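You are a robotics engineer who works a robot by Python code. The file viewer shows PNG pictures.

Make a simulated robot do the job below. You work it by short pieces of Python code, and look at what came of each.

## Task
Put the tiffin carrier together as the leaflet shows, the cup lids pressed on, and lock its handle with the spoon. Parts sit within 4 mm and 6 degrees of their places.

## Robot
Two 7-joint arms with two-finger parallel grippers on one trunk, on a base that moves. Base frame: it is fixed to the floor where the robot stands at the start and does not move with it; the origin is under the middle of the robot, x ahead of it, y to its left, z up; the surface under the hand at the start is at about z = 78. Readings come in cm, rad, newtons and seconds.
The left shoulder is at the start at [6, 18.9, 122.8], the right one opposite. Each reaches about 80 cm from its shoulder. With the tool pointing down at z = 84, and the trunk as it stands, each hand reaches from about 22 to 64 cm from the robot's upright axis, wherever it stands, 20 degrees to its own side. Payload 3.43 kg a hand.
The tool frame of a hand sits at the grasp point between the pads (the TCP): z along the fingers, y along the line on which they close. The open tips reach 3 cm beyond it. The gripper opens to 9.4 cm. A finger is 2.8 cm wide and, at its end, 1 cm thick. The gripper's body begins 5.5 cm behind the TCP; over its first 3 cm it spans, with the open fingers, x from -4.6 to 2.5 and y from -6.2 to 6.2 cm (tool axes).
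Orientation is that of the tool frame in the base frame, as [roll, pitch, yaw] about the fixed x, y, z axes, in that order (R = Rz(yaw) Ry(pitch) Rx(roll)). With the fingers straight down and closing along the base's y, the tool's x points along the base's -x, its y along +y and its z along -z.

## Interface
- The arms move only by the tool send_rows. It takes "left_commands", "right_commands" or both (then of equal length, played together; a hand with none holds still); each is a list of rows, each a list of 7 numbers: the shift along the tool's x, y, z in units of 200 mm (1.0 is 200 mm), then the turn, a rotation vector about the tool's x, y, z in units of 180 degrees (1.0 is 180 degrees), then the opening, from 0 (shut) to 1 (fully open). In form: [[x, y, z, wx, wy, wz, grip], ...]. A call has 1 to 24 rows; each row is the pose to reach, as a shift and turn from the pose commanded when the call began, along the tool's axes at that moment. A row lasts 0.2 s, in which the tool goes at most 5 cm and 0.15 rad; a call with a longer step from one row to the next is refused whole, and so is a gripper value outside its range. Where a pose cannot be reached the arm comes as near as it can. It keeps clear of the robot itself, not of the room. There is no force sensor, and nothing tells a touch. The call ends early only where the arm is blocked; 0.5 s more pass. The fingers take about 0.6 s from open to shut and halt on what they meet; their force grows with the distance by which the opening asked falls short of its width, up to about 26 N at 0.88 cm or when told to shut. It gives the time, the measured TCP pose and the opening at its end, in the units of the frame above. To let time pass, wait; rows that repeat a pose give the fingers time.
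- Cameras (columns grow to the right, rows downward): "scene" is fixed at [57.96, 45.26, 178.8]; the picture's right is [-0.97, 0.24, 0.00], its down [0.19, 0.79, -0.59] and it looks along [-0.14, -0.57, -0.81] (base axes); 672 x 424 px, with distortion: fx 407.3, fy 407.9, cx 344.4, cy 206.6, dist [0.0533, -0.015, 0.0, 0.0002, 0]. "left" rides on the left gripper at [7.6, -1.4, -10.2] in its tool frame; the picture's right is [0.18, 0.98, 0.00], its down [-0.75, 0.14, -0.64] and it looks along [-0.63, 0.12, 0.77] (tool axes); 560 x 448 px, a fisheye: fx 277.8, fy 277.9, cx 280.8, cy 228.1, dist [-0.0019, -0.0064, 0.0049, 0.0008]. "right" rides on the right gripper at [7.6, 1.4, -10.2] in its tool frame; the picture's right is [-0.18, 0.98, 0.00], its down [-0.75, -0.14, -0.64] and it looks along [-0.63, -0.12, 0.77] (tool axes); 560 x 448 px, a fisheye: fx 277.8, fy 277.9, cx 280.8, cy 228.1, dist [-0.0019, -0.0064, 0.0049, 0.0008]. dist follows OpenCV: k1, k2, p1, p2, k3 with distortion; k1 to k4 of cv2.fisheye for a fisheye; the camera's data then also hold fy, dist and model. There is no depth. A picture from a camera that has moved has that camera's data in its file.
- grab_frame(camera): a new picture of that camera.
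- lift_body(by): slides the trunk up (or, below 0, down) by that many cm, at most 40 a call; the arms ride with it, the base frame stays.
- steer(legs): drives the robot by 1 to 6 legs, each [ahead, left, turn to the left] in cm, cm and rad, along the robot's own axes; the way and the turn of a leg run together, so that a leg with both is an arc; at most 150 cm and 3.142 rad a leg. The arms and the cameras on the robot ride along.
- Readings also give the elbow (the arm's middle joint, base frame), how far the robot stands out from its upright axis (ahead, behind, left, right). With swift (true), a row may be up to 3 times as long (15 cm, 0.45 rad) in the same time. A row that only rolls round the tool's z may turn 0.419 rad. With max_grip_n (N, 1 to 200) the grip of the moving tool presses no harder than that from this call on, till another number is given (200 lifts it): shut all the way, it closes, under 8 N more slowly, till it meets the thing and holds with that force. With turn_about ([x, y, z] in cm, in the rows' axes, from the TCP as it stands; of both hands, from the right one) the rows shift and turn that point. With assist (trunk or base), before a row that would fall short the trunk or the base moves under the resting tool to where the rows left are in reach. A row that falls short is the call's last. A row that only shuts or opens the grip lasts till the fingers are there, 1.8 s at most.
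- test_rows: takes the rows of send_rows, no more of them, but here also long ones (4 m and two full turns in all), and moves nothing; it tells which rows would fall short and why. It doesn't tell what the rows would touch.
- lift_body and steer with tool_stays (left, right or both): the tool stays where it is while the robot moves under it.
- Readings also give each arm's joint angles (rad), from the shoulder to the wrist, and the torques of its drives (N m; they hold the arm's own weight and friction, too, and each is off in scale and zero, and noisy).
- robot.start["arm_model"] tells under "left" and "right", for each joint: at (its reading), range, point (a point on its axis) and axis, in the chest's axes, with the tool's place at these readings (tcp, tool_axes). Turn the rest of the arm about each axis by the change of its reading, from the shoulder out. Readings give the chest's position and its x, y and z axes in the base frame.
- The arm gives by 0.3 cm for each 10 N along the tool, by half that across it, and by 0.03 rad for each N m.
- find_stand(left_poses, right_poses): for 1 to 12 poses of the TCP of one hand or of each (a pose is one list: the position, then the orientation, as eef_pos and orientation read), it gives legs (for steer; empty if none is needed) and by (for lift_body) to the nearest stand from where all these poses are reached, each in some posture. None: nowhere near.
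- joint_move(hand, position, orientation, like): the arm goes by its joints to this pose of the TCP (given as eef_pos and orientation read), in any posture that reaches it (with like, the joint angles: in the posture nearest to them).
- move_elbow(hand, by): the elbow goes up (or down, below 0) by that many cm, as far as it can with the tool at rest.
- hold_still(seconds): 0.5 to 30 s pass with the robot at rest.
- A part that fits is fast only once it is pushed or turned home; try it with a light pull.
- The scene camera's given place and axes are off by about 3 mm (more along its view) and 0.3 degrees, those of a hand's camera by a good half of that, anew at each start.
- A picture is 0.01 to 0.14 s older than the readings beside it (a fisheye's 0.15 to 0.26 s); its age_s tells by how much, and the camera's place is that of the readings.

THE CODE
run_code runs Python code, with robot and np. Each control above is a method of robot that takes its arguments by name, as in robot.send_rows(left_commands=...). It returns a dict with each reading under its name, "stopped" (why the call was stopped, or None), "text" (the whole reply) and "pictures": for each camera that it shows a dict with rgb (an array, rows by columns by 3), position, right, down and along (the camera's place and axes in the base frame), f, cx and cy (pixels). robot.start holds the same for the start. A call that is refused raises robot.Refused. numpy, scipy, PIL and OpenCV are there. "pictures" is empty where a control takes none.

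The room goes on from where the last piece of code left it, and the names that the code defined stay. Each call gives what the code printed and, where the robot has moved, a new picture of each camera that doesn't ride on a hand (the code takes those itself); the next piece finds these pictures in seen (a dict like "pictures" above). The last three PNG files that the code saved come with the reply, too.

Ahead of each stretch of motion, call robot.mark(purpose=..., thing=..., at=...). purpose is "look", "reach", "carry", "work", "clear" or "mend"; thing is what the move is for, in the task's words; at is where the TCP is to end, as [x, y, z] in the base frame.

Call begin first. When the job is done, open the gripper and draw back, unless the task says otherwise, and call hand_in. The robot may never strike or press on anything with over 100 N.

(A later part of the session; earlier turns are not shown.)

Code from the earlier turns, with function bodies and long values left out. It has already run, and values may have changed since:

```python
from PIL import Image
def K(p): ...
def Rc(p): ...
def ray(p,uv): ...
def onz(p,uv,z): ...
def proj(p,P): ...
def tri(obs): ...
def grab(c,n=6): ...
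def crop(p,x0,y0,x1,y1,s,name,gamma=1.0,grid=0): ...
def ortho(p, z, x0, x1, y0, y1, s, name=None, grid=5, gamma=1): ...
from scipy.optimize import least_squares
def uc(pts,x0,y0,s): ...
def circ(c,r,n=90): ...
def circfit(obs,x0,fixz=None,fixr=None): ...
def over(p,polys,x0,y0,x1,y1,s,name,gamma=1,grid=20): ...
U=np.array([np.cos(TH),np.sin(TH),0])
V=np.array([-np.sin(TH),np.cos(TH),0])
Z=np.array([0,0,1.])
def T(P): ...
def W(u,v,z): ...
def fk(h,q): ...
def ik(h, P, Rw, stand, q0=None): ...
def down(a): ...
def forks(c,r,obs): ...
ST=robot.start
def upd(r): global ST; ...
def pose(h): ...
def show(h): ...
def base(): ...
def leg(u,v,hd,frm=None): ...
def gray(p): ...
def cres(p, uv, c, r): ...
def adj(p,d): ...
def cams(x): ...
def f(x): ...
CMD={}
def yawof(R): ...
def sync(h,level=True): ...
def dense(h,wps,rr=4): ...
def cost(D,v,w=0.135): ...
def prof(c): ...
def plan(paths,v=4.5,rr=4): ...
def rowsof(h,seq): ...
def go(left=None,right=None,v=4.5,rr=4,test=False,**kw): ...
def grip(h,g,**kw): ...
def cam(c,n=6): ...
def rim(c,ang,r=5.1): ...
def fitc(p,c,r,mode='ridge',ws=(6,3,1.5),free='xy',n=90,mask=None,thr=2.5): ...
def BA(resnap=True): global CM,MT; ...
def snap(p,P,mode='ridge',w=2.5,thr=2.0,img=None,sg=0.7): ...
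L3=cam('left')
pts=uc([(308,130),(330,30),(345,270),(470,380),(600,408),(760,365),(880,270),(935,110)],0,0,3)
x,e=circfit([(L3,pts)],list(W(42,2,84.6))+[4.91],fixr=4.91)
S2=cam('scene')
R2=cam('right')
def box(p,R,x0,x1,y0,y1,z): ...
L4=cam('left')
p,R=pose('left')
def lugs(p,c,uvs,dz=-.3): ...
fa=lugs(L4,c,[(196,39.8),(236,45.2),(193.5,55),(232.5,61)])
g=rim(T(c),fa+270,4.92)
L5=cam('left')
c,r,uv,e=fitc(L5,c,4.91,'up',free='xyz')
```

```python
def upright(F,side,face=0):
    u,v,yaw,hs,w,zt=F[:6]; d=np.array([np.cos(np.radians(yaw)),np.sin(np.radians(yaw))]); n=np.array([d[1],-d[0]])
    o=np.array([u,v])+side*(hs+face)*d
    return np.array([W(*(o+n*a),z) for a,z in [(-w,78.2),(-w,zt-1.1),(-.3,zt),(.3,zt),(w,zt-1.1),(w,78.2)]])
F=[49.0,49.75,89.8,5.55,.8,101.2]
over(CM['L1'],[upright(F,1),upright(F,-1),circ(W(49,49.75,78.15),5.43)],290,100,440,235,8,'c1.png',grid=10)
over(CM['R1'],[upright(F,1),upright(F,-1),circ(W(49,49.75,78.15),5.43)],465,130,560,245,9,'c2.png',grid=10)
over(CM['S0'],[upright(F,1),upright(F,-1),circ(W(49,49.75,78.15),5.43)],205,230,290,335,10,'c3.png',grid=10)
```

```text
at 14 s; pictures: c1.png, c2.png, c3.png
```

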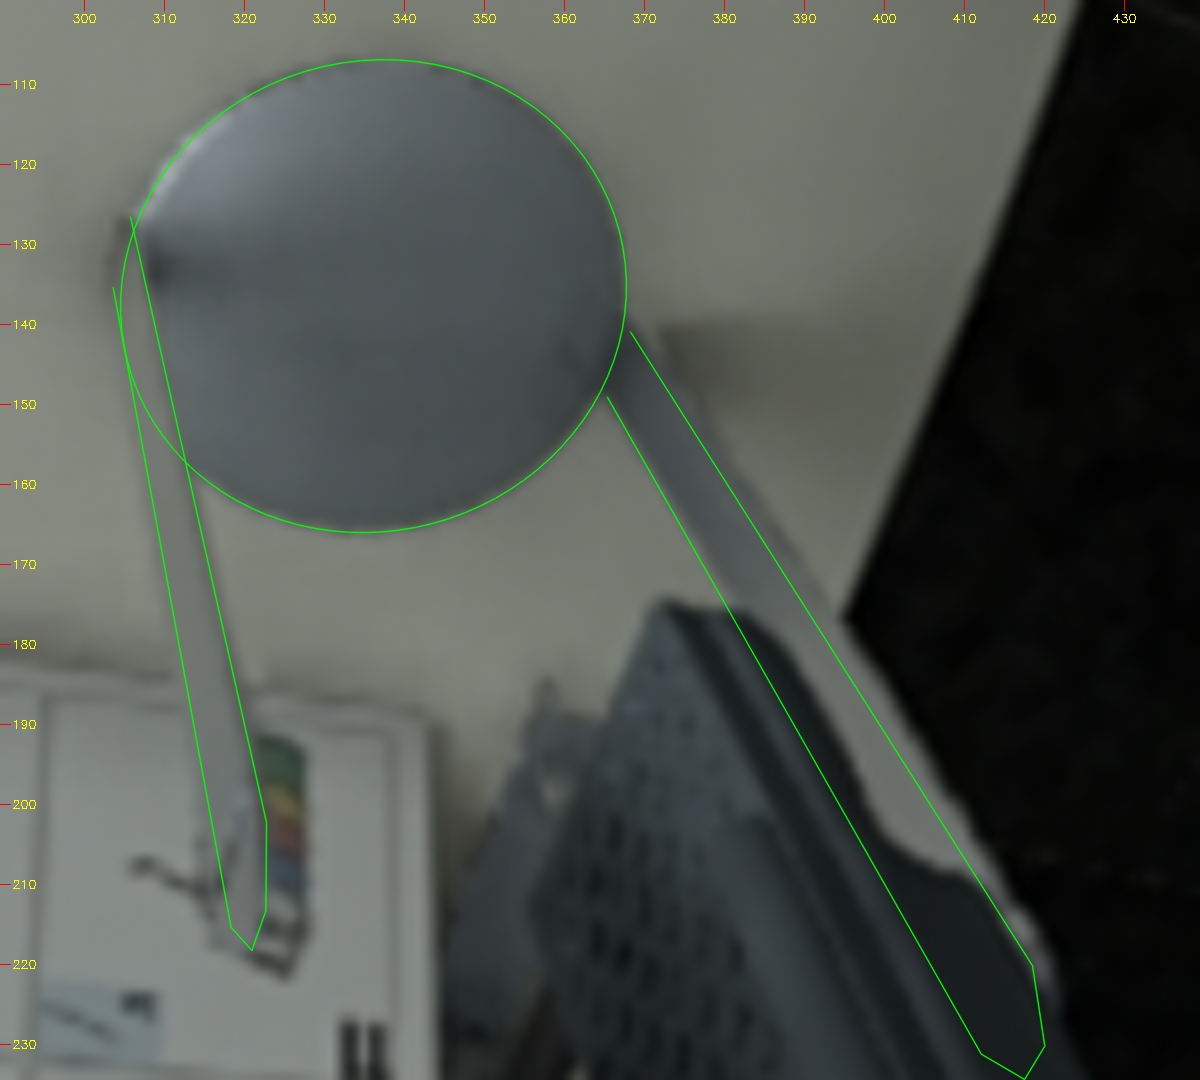

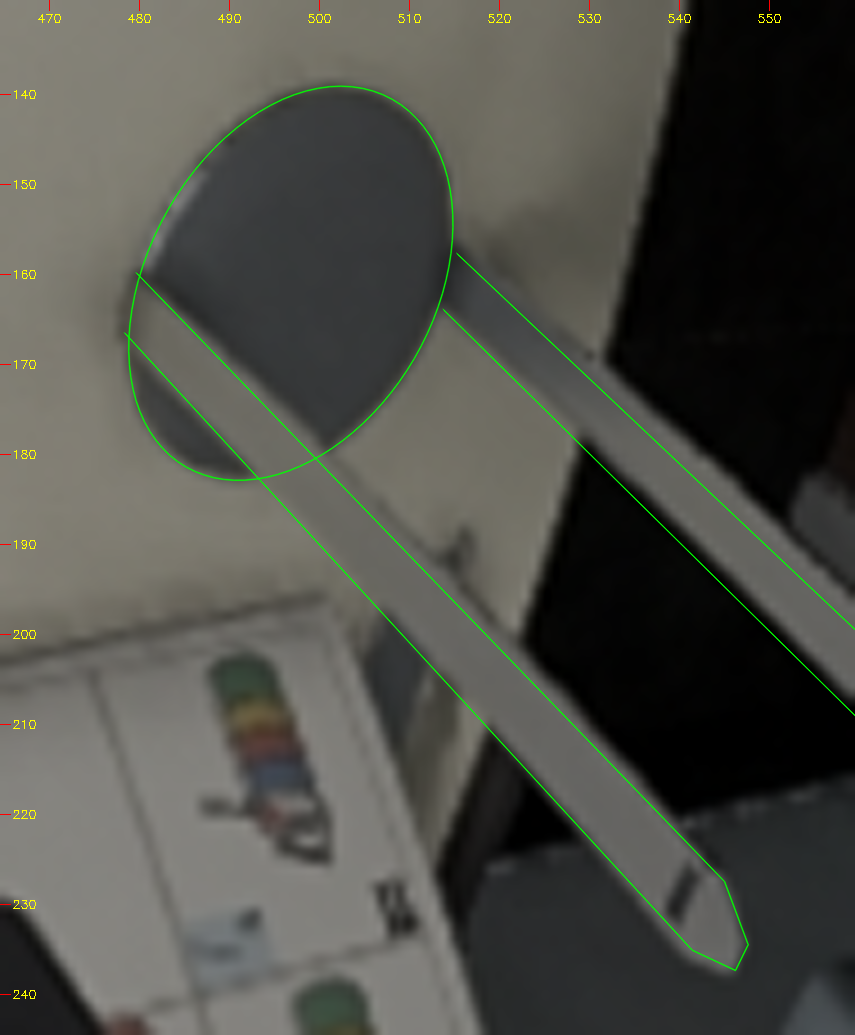

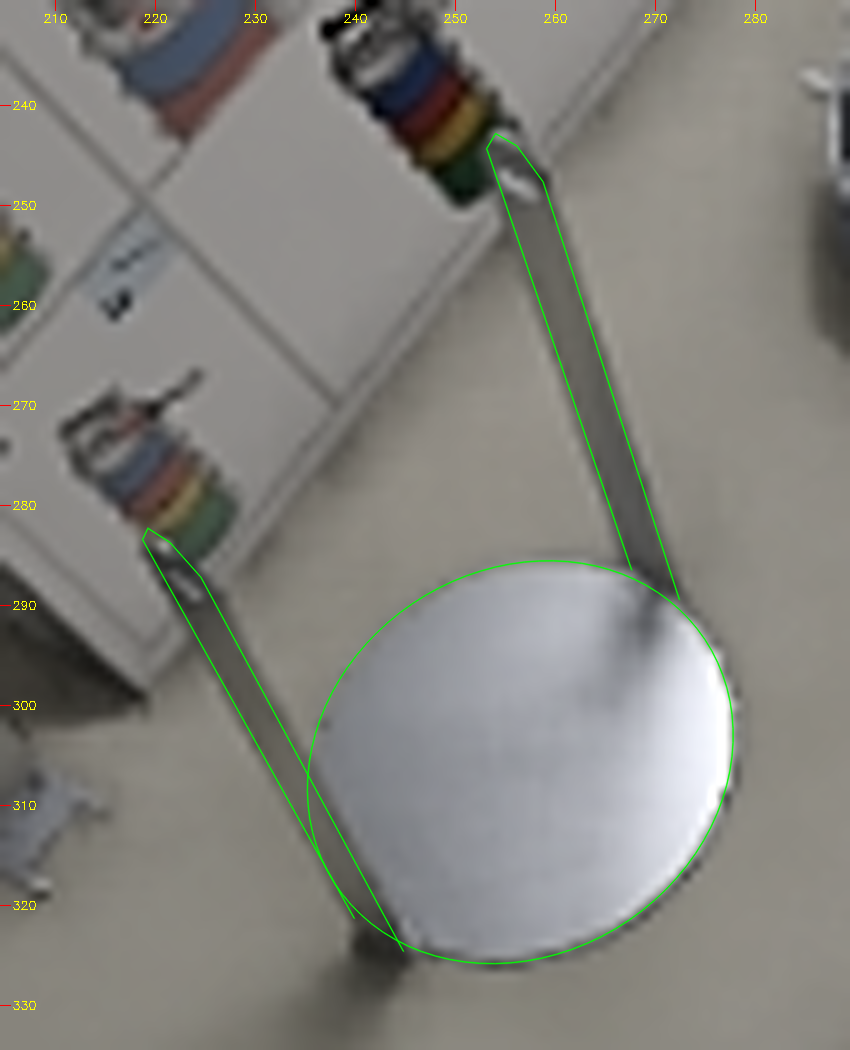

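```python
def sil(p,F,side,th=.3):
    u,v,yaw,hs,w=F[:5]; d=np.array([np.cos(np.radians(yaw)),np.sin(np.radians(yaw))]); n=np.array([d[1],-d[0]])
    o=np.array([u,v])+side*hs*d; cs=[W(*(o+n*a+d*b),0) for a in(-w,w) for b in(-th/2,th/2)]
    e=W(*o,0)-p['position']; e[2]=0
    an=[np.arctan2(np.cross(e,c-p['position'])[2],e[:2]@(c-p['position'])[:2]) for c in cs]
    return cs[int(np.argmin(an))],cs[int(np.argmax(an))]
def vres(p,uv,c):
    d=ray(p,uv); e=(c-p['position'])[:2]; n=np.array([-e[1],e[0],0]); n/=np.linalg.norm(n); return d@n*p['f']
F=np.array([48.9,49.75,90.7,5.6,.8,101.2]); E=[]
for vn in ['L1','R1','S0','S1']:
    p=CM[vn]
    for s in (-1,1):
        for k,c in enumerate(sil(p,F,s)):
            if vn=='L1' and s==1 and k==(0 if False else -1): continue
            zs=np.linspace(82,98,25); uv=snap(p,c+zs[:,None]*Z,'edge',1.6,4)
            if len(uv)>3: E.append((vn,s,k,uv))
def ff(x):
    return np.concatenate([vres(CM[vn],uv,sil(CM[vn],x,s)[k]) for vn,s,k,uv in E])
s=least_squares(ff,F[:5],loss='cauchy',f_scale=.3); print(s.x.round(2))
for vn,sd,k,uv in E: print(vn,sd,k,len(uv),np.median(vres(CM[vn],uv,sil(CM[vn],s.x,sd)[k])).round(2))
F[:5]=s.x
p,R=pose('left'); c5=W(43.04,1.81,84.63)
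print(lugs(L5,c5,[(160.3,54.5),(217.7,59),(159,77),(215,83)]))
```

```text
[48.97 49.74 90.83  5.58  0.84]
L1 -1 0 17 -0.02
L1 -1 1 13 -0.02
L1 1 0 11 0.02
L1 1 1 22 0.15
R1 -1 0 21 -0.05
R1 -1 1 24 -0.05
R1 1 0 18 -0.28
R1 1 1 16 0.04
S0 -1 0 25 0.06
S0 -1 1 24 -0.06
S0 1 0 25 0.02
S0 1 1 25 -0.04
S1 -1 0 25 0.06
S1 -1 1 24 -0.06
S1 1 0 25 0.03
S1 1 1 25 -0.04
  lug [ 0.91 -6.04] -81.4
  lug [-1.45 -5.94] -103.7
  lug [ 0.92 -5.09] -79.8
  lug [-1.44 -4.96] -106.2
-92.77349933754196
at 14 s; pictures: none, as the robot has not moved
```

```python
def inhand(h,c,ang):
    p,R=pose(h); a=np.radians(ang); return R.T@(c-p), R.T@(U*np.cos(a)+V*np.sin(a))
def place_pose(ih,cen,ang,a0=90):
    off,d=ih; dd=T(down(a0)@d*100); a=a0+(ang-np.degrees(np.arctan2(dd[1],dd[0]))+90)%180-90
    R=down(a); return np.array(cen)-R@off,R
IH=inhand('left',c5,87.2); print(IH)
P,R=place_pose(IH,W(F[0],F[1],102.4+6.6),F[2]); print(T(P),yawof(R))
robot.mark(purpose='carry',thing='green tin',at=(P-Z*24).tolist())
sync('left',False)
Lp=[(W(38.2,2.1,93),None,None),(W(41.5,27,T(P)[2]),R,None,10),(P,R,None)]
go(Lp,test=True)
r=go(Lp,rr=5)
L6=cam('left');R6=cam('right');S6=cam('scene')
p,R=pose('left'); c,r,uv,e=fitc(L6,p+R@IH[0],4.91,'up',free='xyz'); print(T(c),len(uv),e,R.T@(c-p))
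over(L6,[circ(c,r),upright(F,-1),upright(F,1)],60,0,360,280,4,'c1.png')
over(S6,[circ(c,r),upright(F,-1),upright(F,1)],180,180,340,335,6,'c2.png')
```

```text
(array([ 0.21347092, -4.80476984,  0.3380091 ]), array([-0.99923975, -0.03877825, -0.00401996]))
[ 44.16  49.7  109.34] 93.05550859497522
15 every row is in reach
left uvz [ 44.18  49.82 109.37] a 92.92 z-axis [ 0.001  0.    -1.   ] gap 0.44 q [0.297, 0.56, 0.374, 1.525, 0.0, 0.679, 1.318]
   meas-cmd [0.02 0.12 0.03] [ 0.     -0.0006 -0.0024]
[ 49.06  49.92 109.05] 48 0.15 [ 0.15124528 -4.88445949  0.32756391]
at 17 s; pictures: scene, c1.png, c2.png
```

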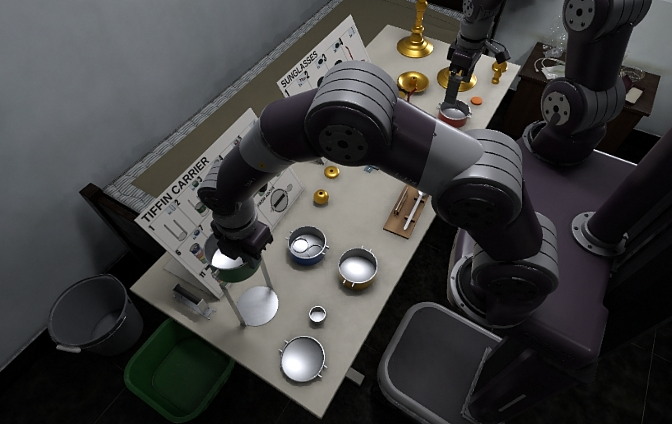

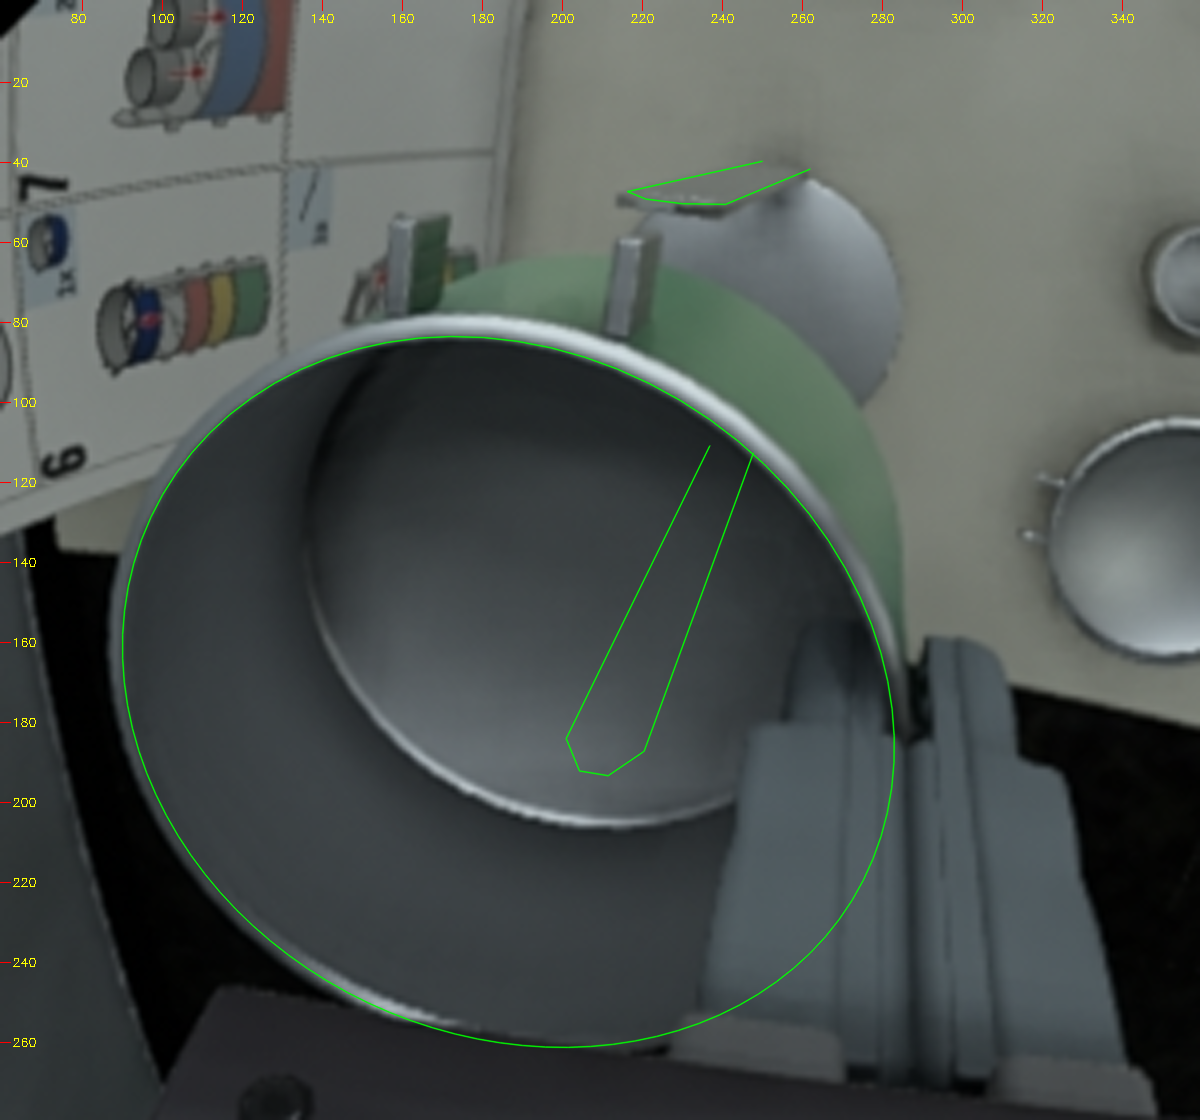

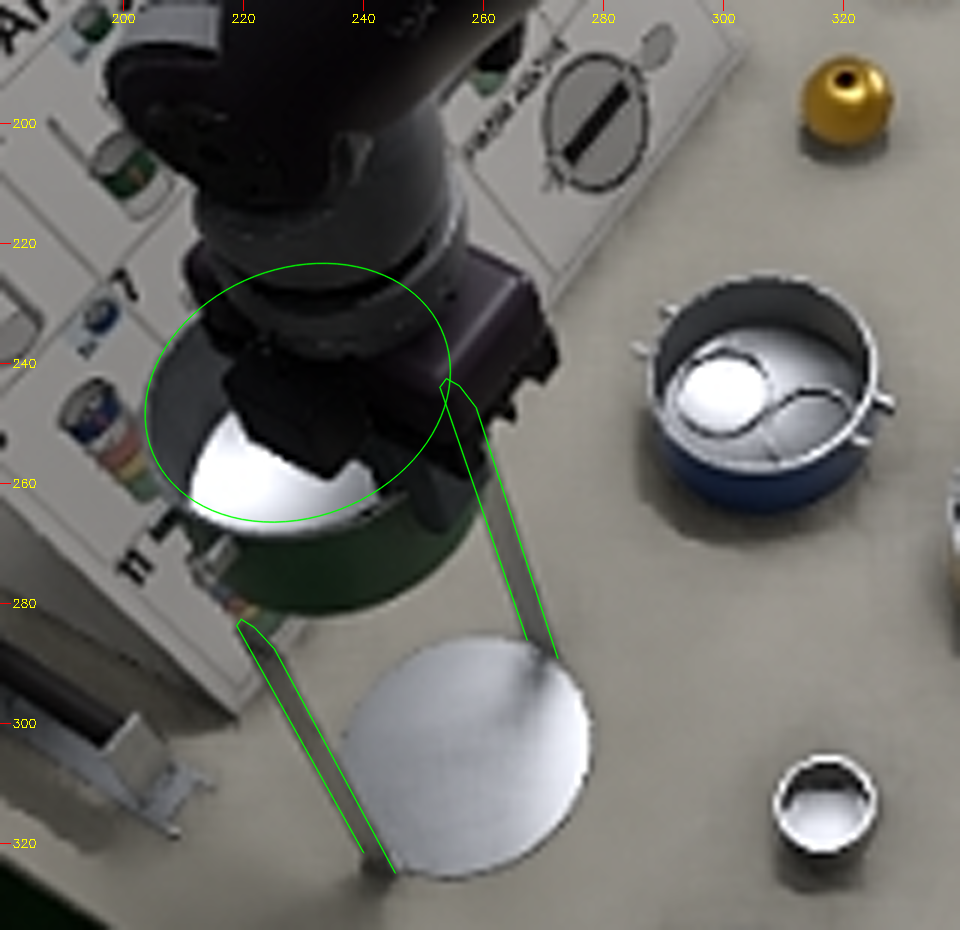

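```python
crop(L6,200,28,275,75,16,'c1.png',grid=5,gamma=1.2)
for uv in [(213.5,49.6),(239.7,52.8),(221,50.8),(229,51.8)]: print(T(onz(L6,uv,100.1)),T(onz(L6,uv,101.2)))
print(lugs(L6,c,[(159.8,54),(217.2,58.7),(158.7,77.5),(214.3,83.3)]))
im=crop(L6,20,0,200,130,7,'c2.png'); Image.fromarray(np.rot90(im,-1)).save('c2.png')
```

```text
[ 50.07  44.36 100.1 ] [ 49.83  44.25 101.2 ]
[ 48.26  44.32 100.1 ] [ 48.12  44.22 101.2 ]
[ 49.54  44.37 100.1 ] [ 49.33  44.27 101.2 ]
[ 48.99  44.36 100.1 ] [ 48.81  44.26 101.2 ]
  lug [ 1.29 -6.01] -77.9
  lug [-1.07 -6.04] -100.0
  lug [ 1.24 -5.02] -76.1
  lug [-1.11 -5.03] -102.4
-89.12523094934319
at 17 s; pictures: c1.png, c2.png
```

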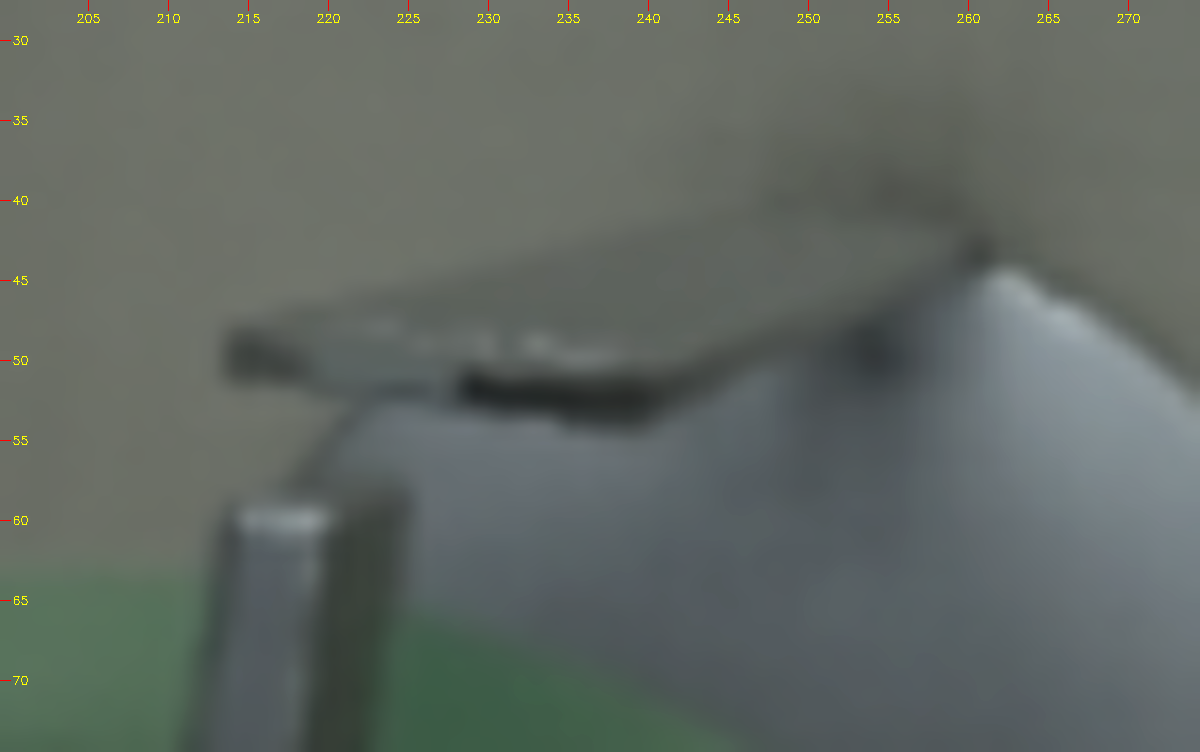

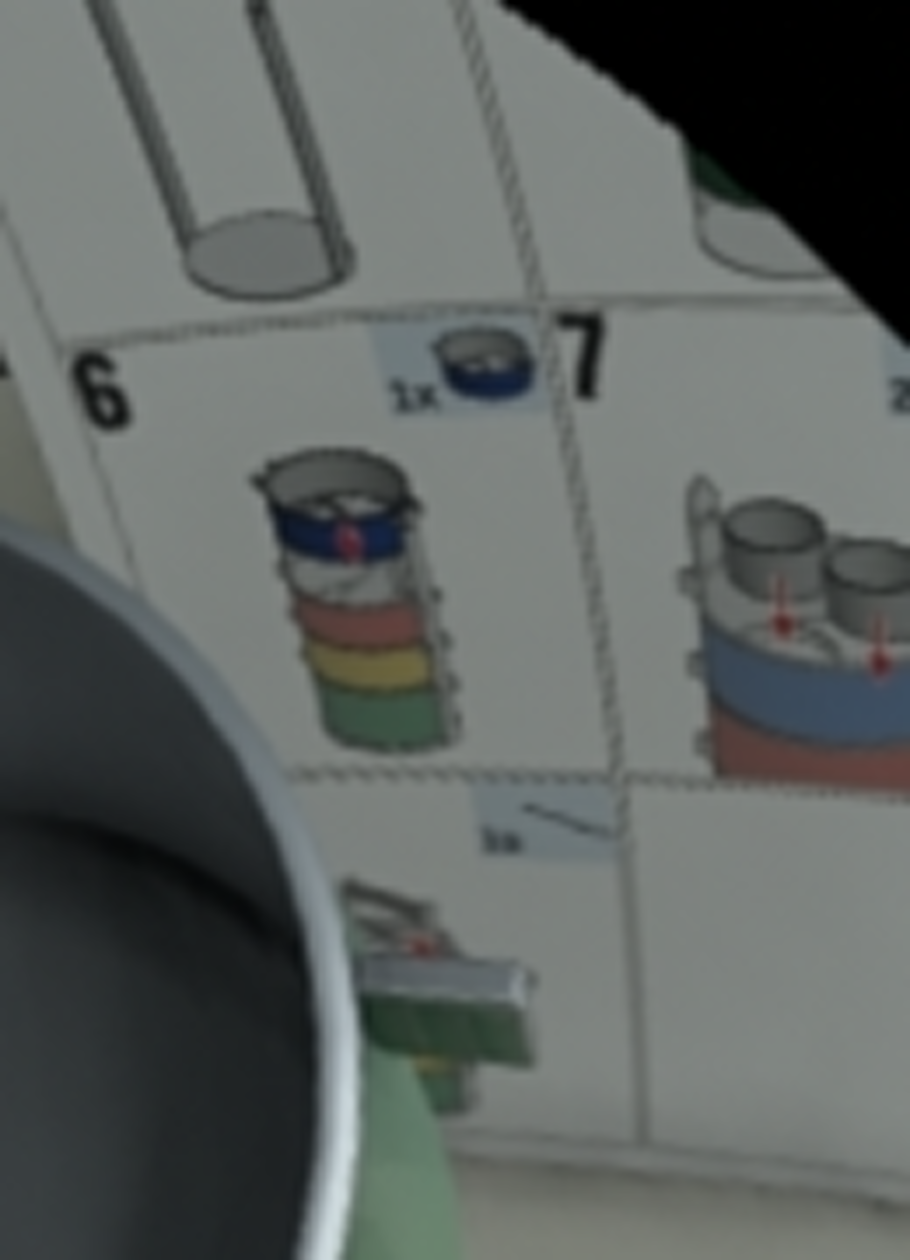

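```python
r=go([(CMD['left'][0]+W(0,-.04,-11),None,None)],v=2.2)
L7=cam('left');S7=cam('scene')
p,R=pose('left'); c,r,uv,e=fitc(L7,p+R@IH[0],4.91,'up',free='xyz'); print(T(c),len(uv),e,R.T@(c-p))
F2=F.copy();F2[:2]=[49.08,49.88]
over(L7,[circ(c,r),upright(F2,-1),upright(F2,1)],60,0,360,280,4,'c1.png')
over(S7,[circ(c,r),upright(F,-1),upright(F,1)],180,180,340,335,6,'c2.png')
```

```text
left uvz [44.32 49.53 98.38] a 92.92 z-axis [ 0.001  0.    -1.   ] gap 0.44 q [0.29, 0.799, 0.456, 1.412, 0.0, 0.471, 1.326]
   meas-cmd [ 0.15 -0.12  0.04] [ 0.     -0.0006 -0.0024]
[49.27 49.67 97.69] 51 0.41 [ 0.11621261 -4.95451901  0.68891254]
at 20 s; pictures: scene, c1.png, c2.png
```

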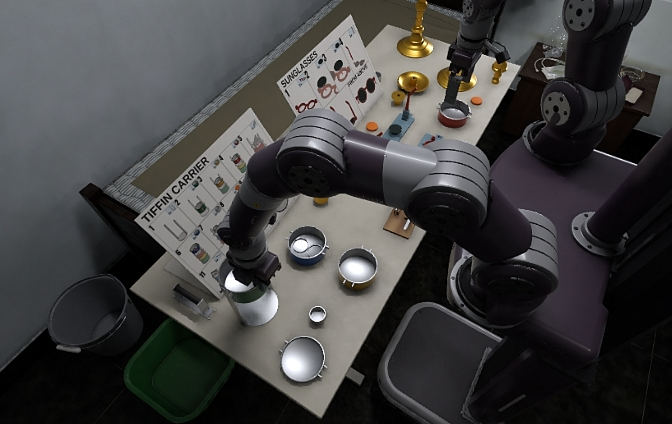

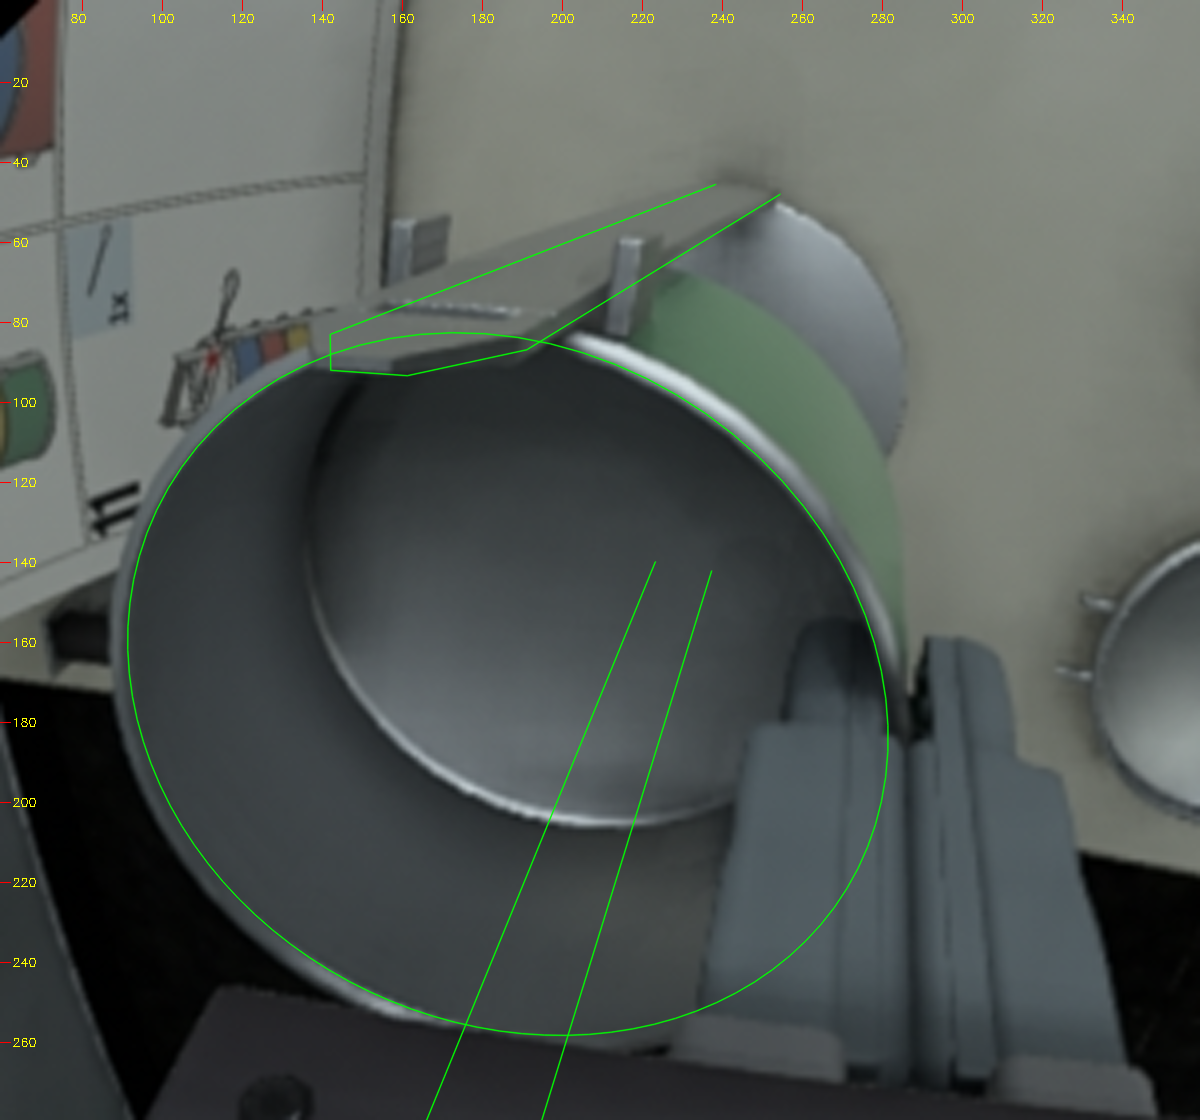

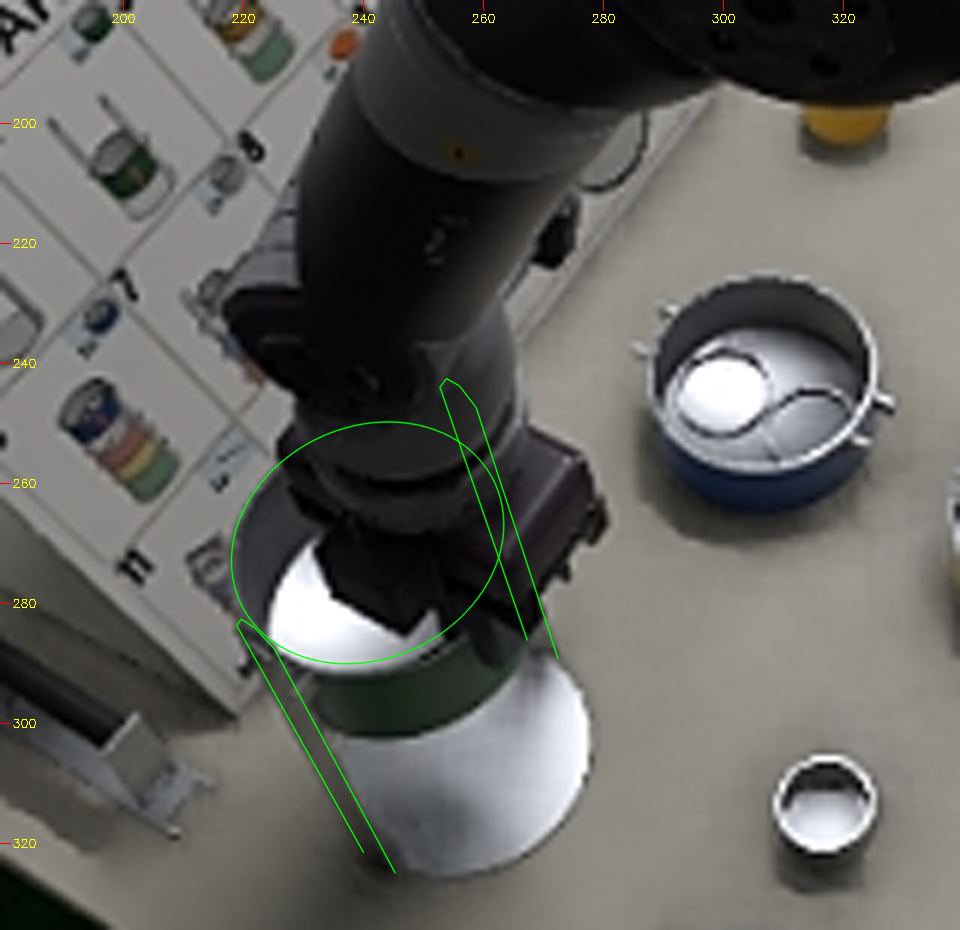

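```python
P=CMD['left'][0]+W(-.05,.1,0); P[2]=85.25
r=go([(P,None,None)],v=3)
L8=cam('left');S8=cam('scene')
p,R=pose('left'); c,r,uv,e=fitc(L8,p+R@IH[0],4.91,'up',ws=(2,1.5),free='xyz'); print(T(c),len(uv),e,R.T@(c-p))
over(L8,[circ(c,r)],60,0,360,280,4,'c1.png')
over(S8,[circ(c,r),upright(F,-1),upright(F,1),circ(W(49,49.75,78.15),5.43)],180,180,340,335,6,'c2.png')
print(ST['left_joint torques'])
```

```text
left uvz [44.1  49.74 85.36] a 92.92 z-axis [ 0.002  0.    -1.   ] gap 0.44 q [0.295, 1.183, 0.459, 1.143, 0.002, 0.353, 1.319]
   meas-cmd [-0.01 -0.01  0.11] [ 0.0001 -0.0016 -0.0024]
[48.99 49.62 85.13] 22 0.18 [ 0.37220474 -4.8751431   0.23617372]
[0.37, -16.32, -8.66, -2.54, -0.04, 0.03, -0.03]
at 22 s; pictures: scene, c1.png, c2.png
```

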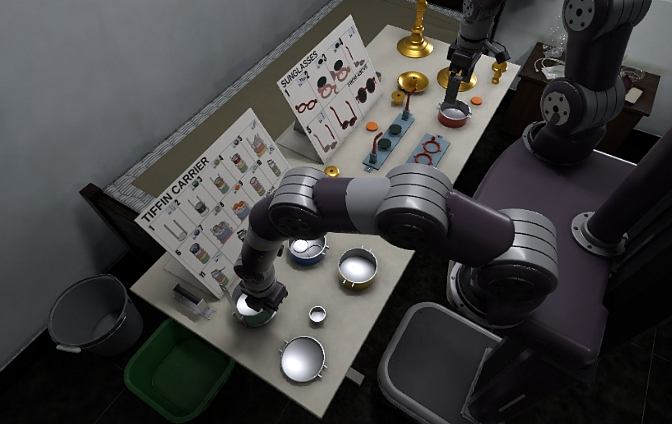

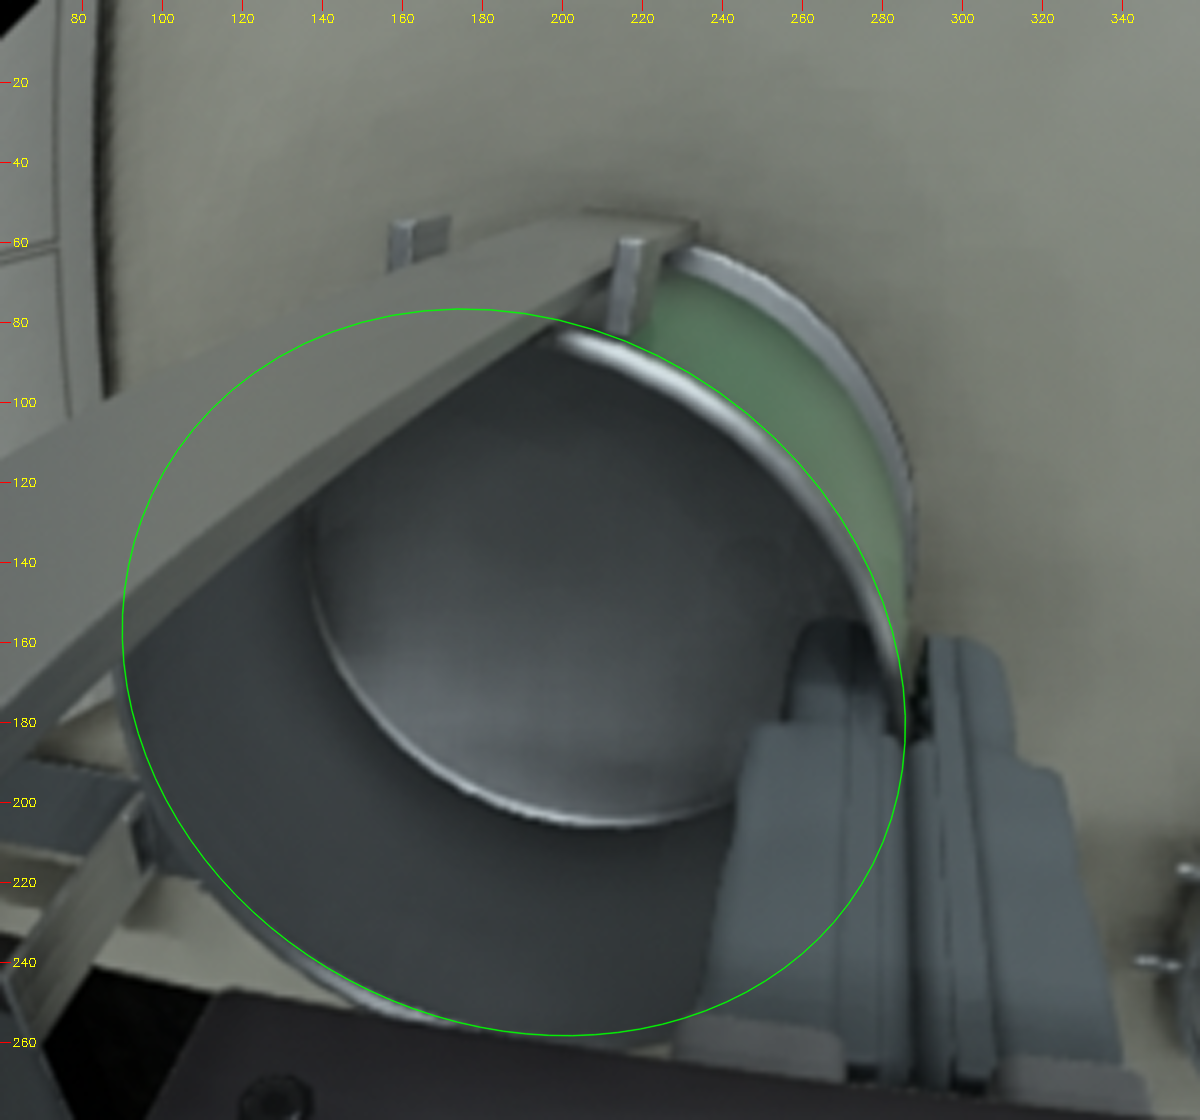

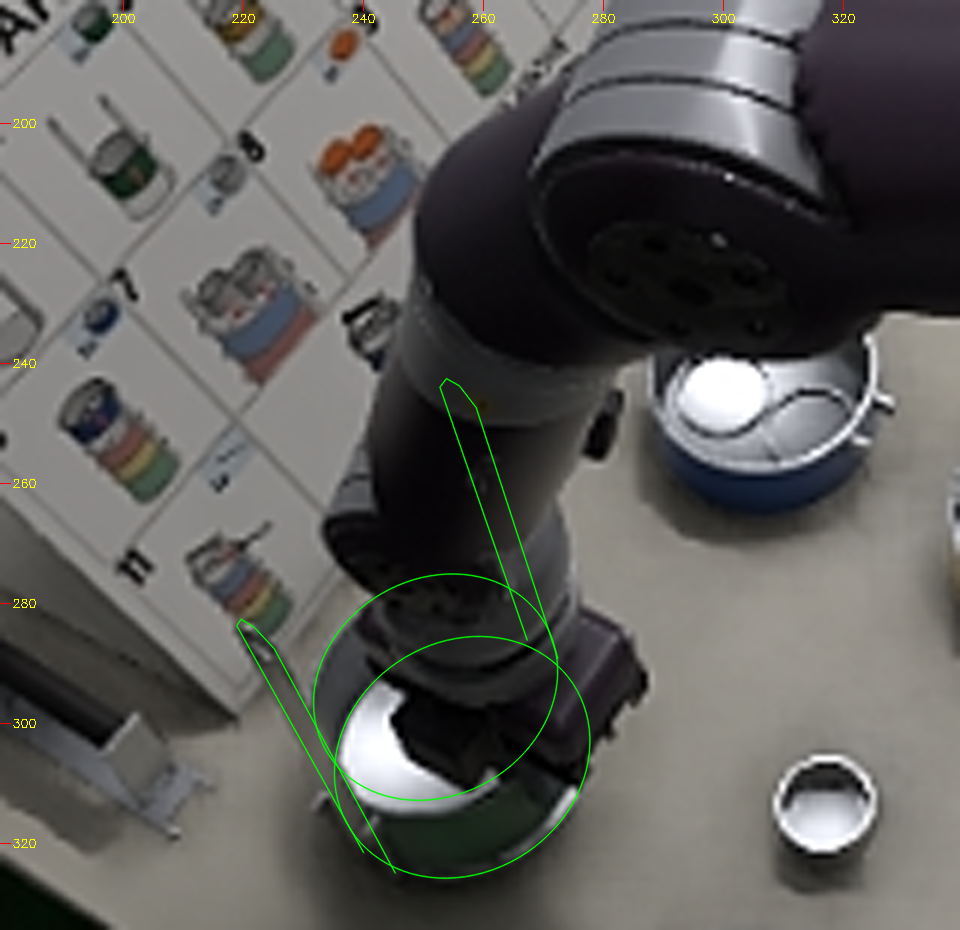

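```python
robot.mark(purpose='clear',thing='green tin',at=W(44.1,49.7,91).tolist())
grip('left',.3)
g=rim((31.79,28.05),186,4.92)
robot.mark(purpose='reach',thing='yellow tin',at=W(*g,83.2).tolist())
r=go([(CMD['left'][0]+Z*6.5,None,None,2.5),(W(36,49,92.5),None,None,4),(W(*g,88.8),down(96),None)])
L9=cam('left');S9=cam('scene')
c,r,uv,e=fitc(L9,W(31.79,28.05,82.82),4.91,'up',free='xyz'); print(T(c),len(uv),e)
over(L9,[circ(c,r)],100,20,400,260,4,'c1.png')
over(S9,[circ(W(F[0],F[1],84.9),4.91),upright(F,-1),upright(F,1),circ(W(49,49.75,78.15),5.43)],200,230,300,335,9,'c2.png')
```

```text
left uvz [44.04 49.76 85.39] a 92.92 z-axis [ 0.001  0.    -1.   ] gap 2.8 q [0.295, 1.182, 0.459, 1.145, 0.0, 0.353, 1.321]
left uvz [27.04 27.43 88.83] a 95.67 z-axis [-0.002  0.004 -1.   ] gap 2.8 q [-0.382, 0.843, 0.703, 1.796, 0.01, -0.197, 2.039]
   meas-cmd [ 0.14 -0.1   0.03] [ 0.0038  0.002  -0.0058]
[31.8  27.99 83.38] 71 0.31
at 25 s; pictures: scene, c1.png, c2.png
```

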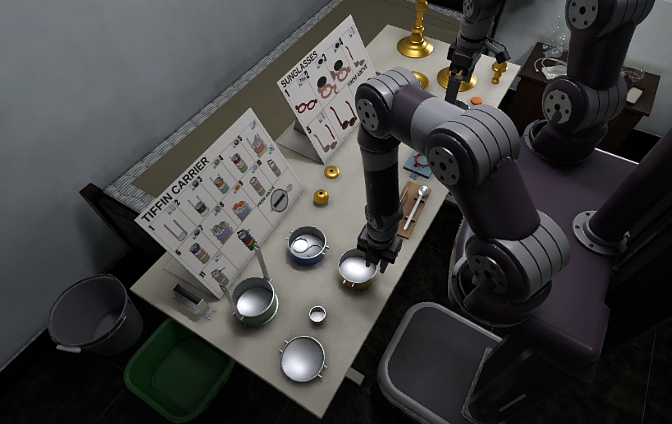

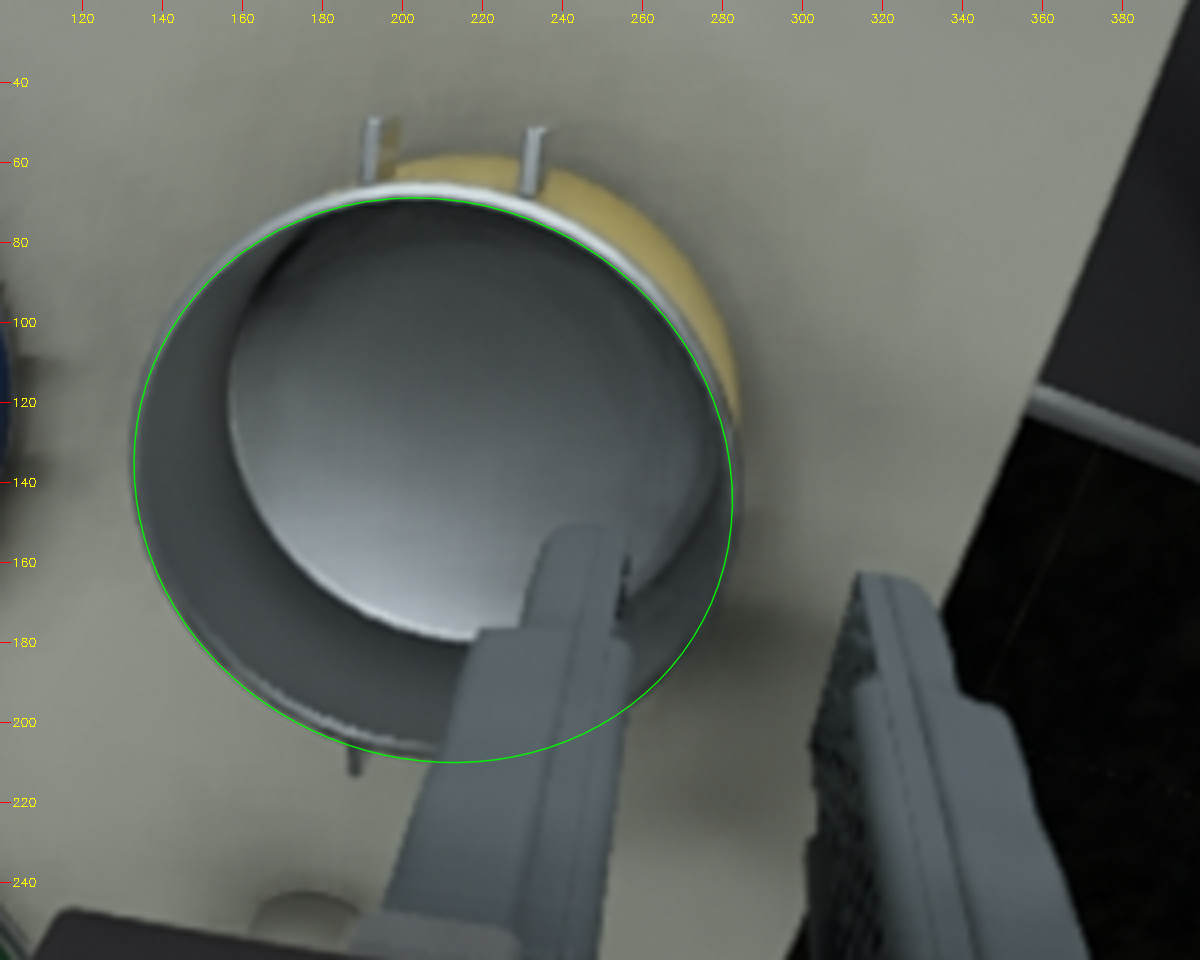

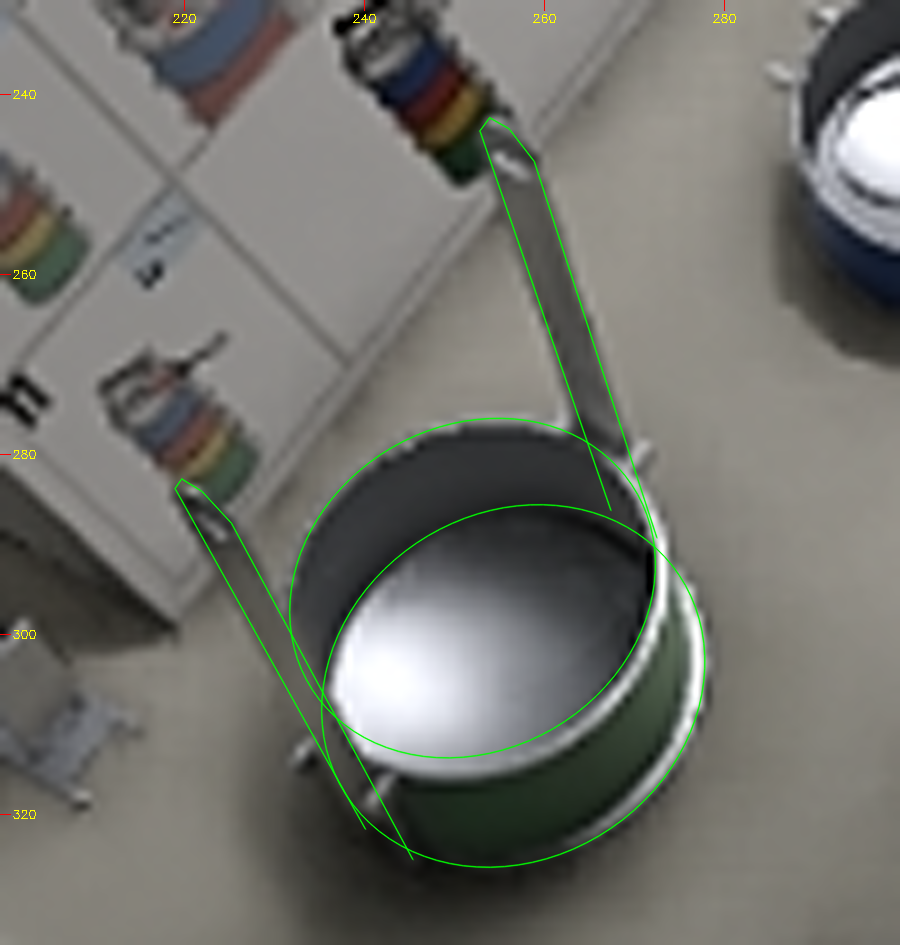

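```python
c,r,uv,e=fitc(L9,W(31.79,28.05,82.82),4.91,'up',ws=(3,1.5),free='xy',mask=lambda uv:uv[:,1]<125); print(T(c),len(uv),e)
fa=lugs(L9,c,[(192.7,48.7),(233.5,51.2),(191.3,65),(231,68)]); print(fa)
g=rim(T(c),fa+270,4.92)
r=go([(W(*g,83.25),down(fa+180),None)],v=2.5)
if not r['stopped']: grip('left',0)
L10=cam('left')
c,r,uv,e=fitc(L10,c,4.91,'up',ws=(5,2,1.5),free='xy',mask=lambda uv:uv[:,1]<150); print(T(c),r,len(uv),e)
c2,r,uv,e=fitc(L10,c,4.91,'up',ws=(2,1.5),free='xyz',mask=lambda uv:uv[:,1]<150); print(T(c2),r,len(uv),e)
over(L10,[circ(c,r)],70,30,320,280,4,'c1.png',grid=10)
```

```text
[31.9  28.06 82.82] 36 0.21
  lug [ 1.81 -5.88] -72.9
  lug [-0.58 -6.15] -95.4
  lug [ 1.71 -4.87] -70.7
  lug [-0.67 -5.12] -97.5
-84.09641212791686
left uvz [27.06 27.52 83.35] a 95.67 z-axis [-0.004  0.002 -1.   ] gap 2.8 q [-0.379, 1.035, 0.71, 1.627, -0.002, -0.229, 2.047]
   meas-cmd [ 0.05 -0.04  0.1 ] [ 0.0016  0.0038 -0.0041]
left uvz [27.03 27.48 83.43] a 95.67 z-axis [-0.004  0.004 -1.   ] gap 0.43 q [-0.379, 1.033, 0.71, 1.628, 0.002, -0.227, 2.044]
[32.01 27.91 82.82] 4.91 32 0.31
[31.95 27.88 83.01] 4.91 32 0.09
at 26 s; pictures: scene, c1.png
```

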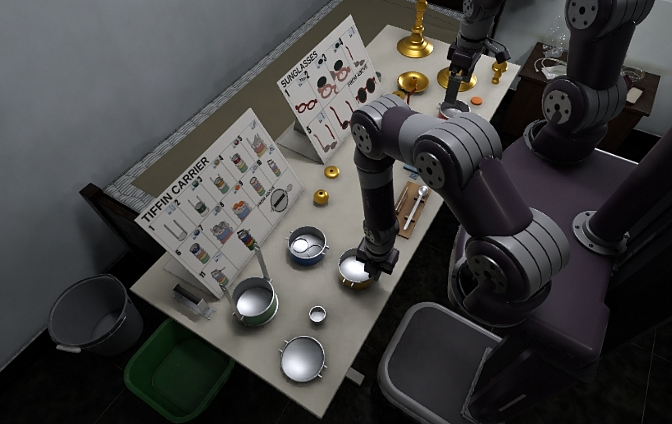

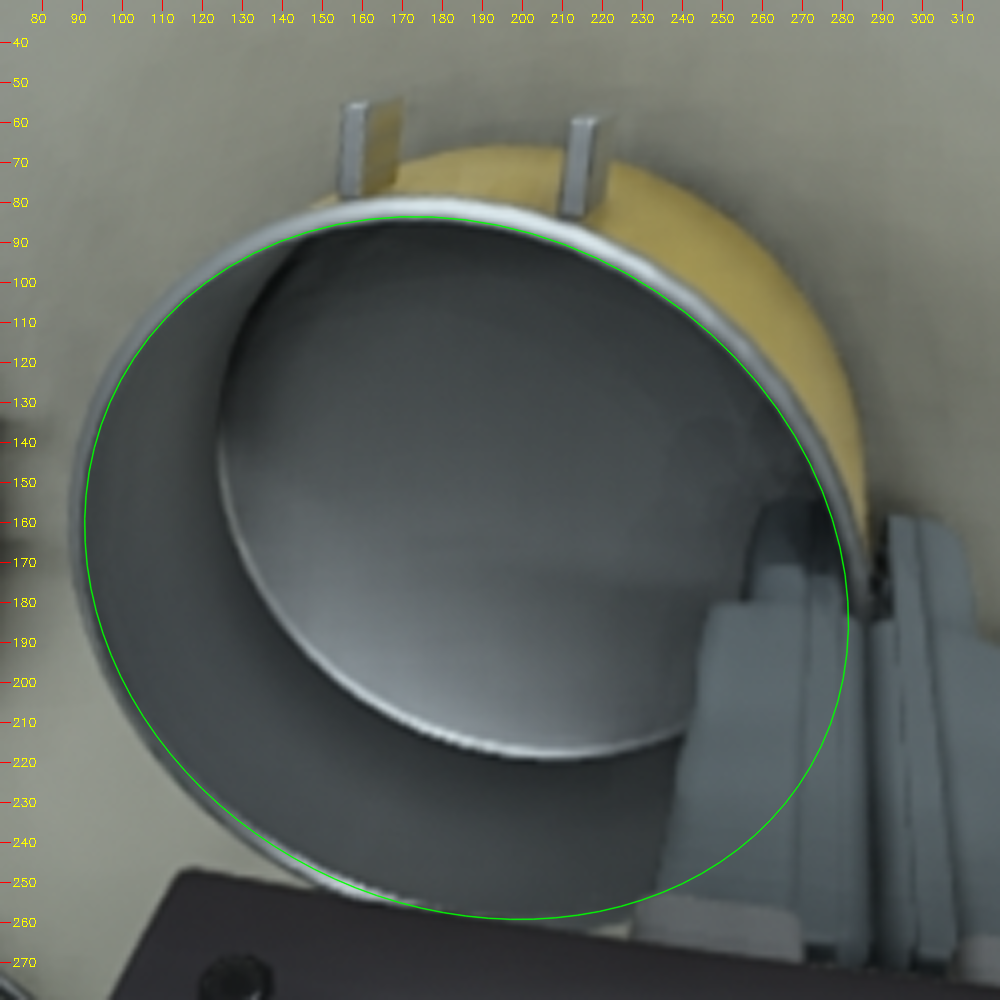

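```python
fa=lugs(L10,c2,[(158.7,54.7),(215.7,58.7),(157,78),(212.5,83.3)]); IH=inhand('left',c2,fa+180); print(fa,IH)
FC=np.array([49.07,49.85])
P,R=place_pose(IH,W(*FC,102.4+5.0),F[2]); print(T(P),yawof(R))
robot.mark(purpose='carry',thing='yellow tin',at=W(*T(P)[:2],90).tolist())
r=go([(W(27.1,27.6,92),None,None),(W(36,38,T(P)[2]+.5),R,None,7),(P,R,None)],rr=5)
def hover_check(name='c1.png',rin=4.91):
    Lx=cam('left'); p,R=pose('left'); c,r,uv,e=fitc(Lx,p+R@IH[0],rin,'up',ws=(2,1.5),free='xyz',mask=lambda uv:uv[:,1]<150); print('tin',T(c),len(uv),e,(R.T@(c-p)).round(2))
    over(Lx,[circ(c,r),upright(F2,-1)],140,25,280,110,9,name,grid=5); return Lx,c
L11,c=hover_check()
```

```text
lug [ 1.61 -5.92] -74.8
  lug [-0.72 -6.09] -96.7
  lug [ 1.54 -4.94] -72.7
  lug [-0.8  -5.08] -98.9
-85.7908722305018 (array([ 0.09015803, -4.93420369,  0.40677592]), array([-0.99966797, -0.02546945,  0.00390722]))
[ 44.14  49.74 107.81] 92.29293368470664
left uvz [ 44.06  49.62 107.94] a 92.29 z-axis [-0.001  0.004 -1.   ] gap 0.42 q [0.293, 0.639, 0.295, 1.588, -0.005, 0.616, 1.318]
   meas-cmd [-0.08 -0.13  0.13] [ 0.004   0.0008 -0.0001]
tin [ 48.94  49.75 107.41] 32 0.11 [ 0.06 -4.88  0.53]
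at 29 s; pictures: scene, c1.png
```

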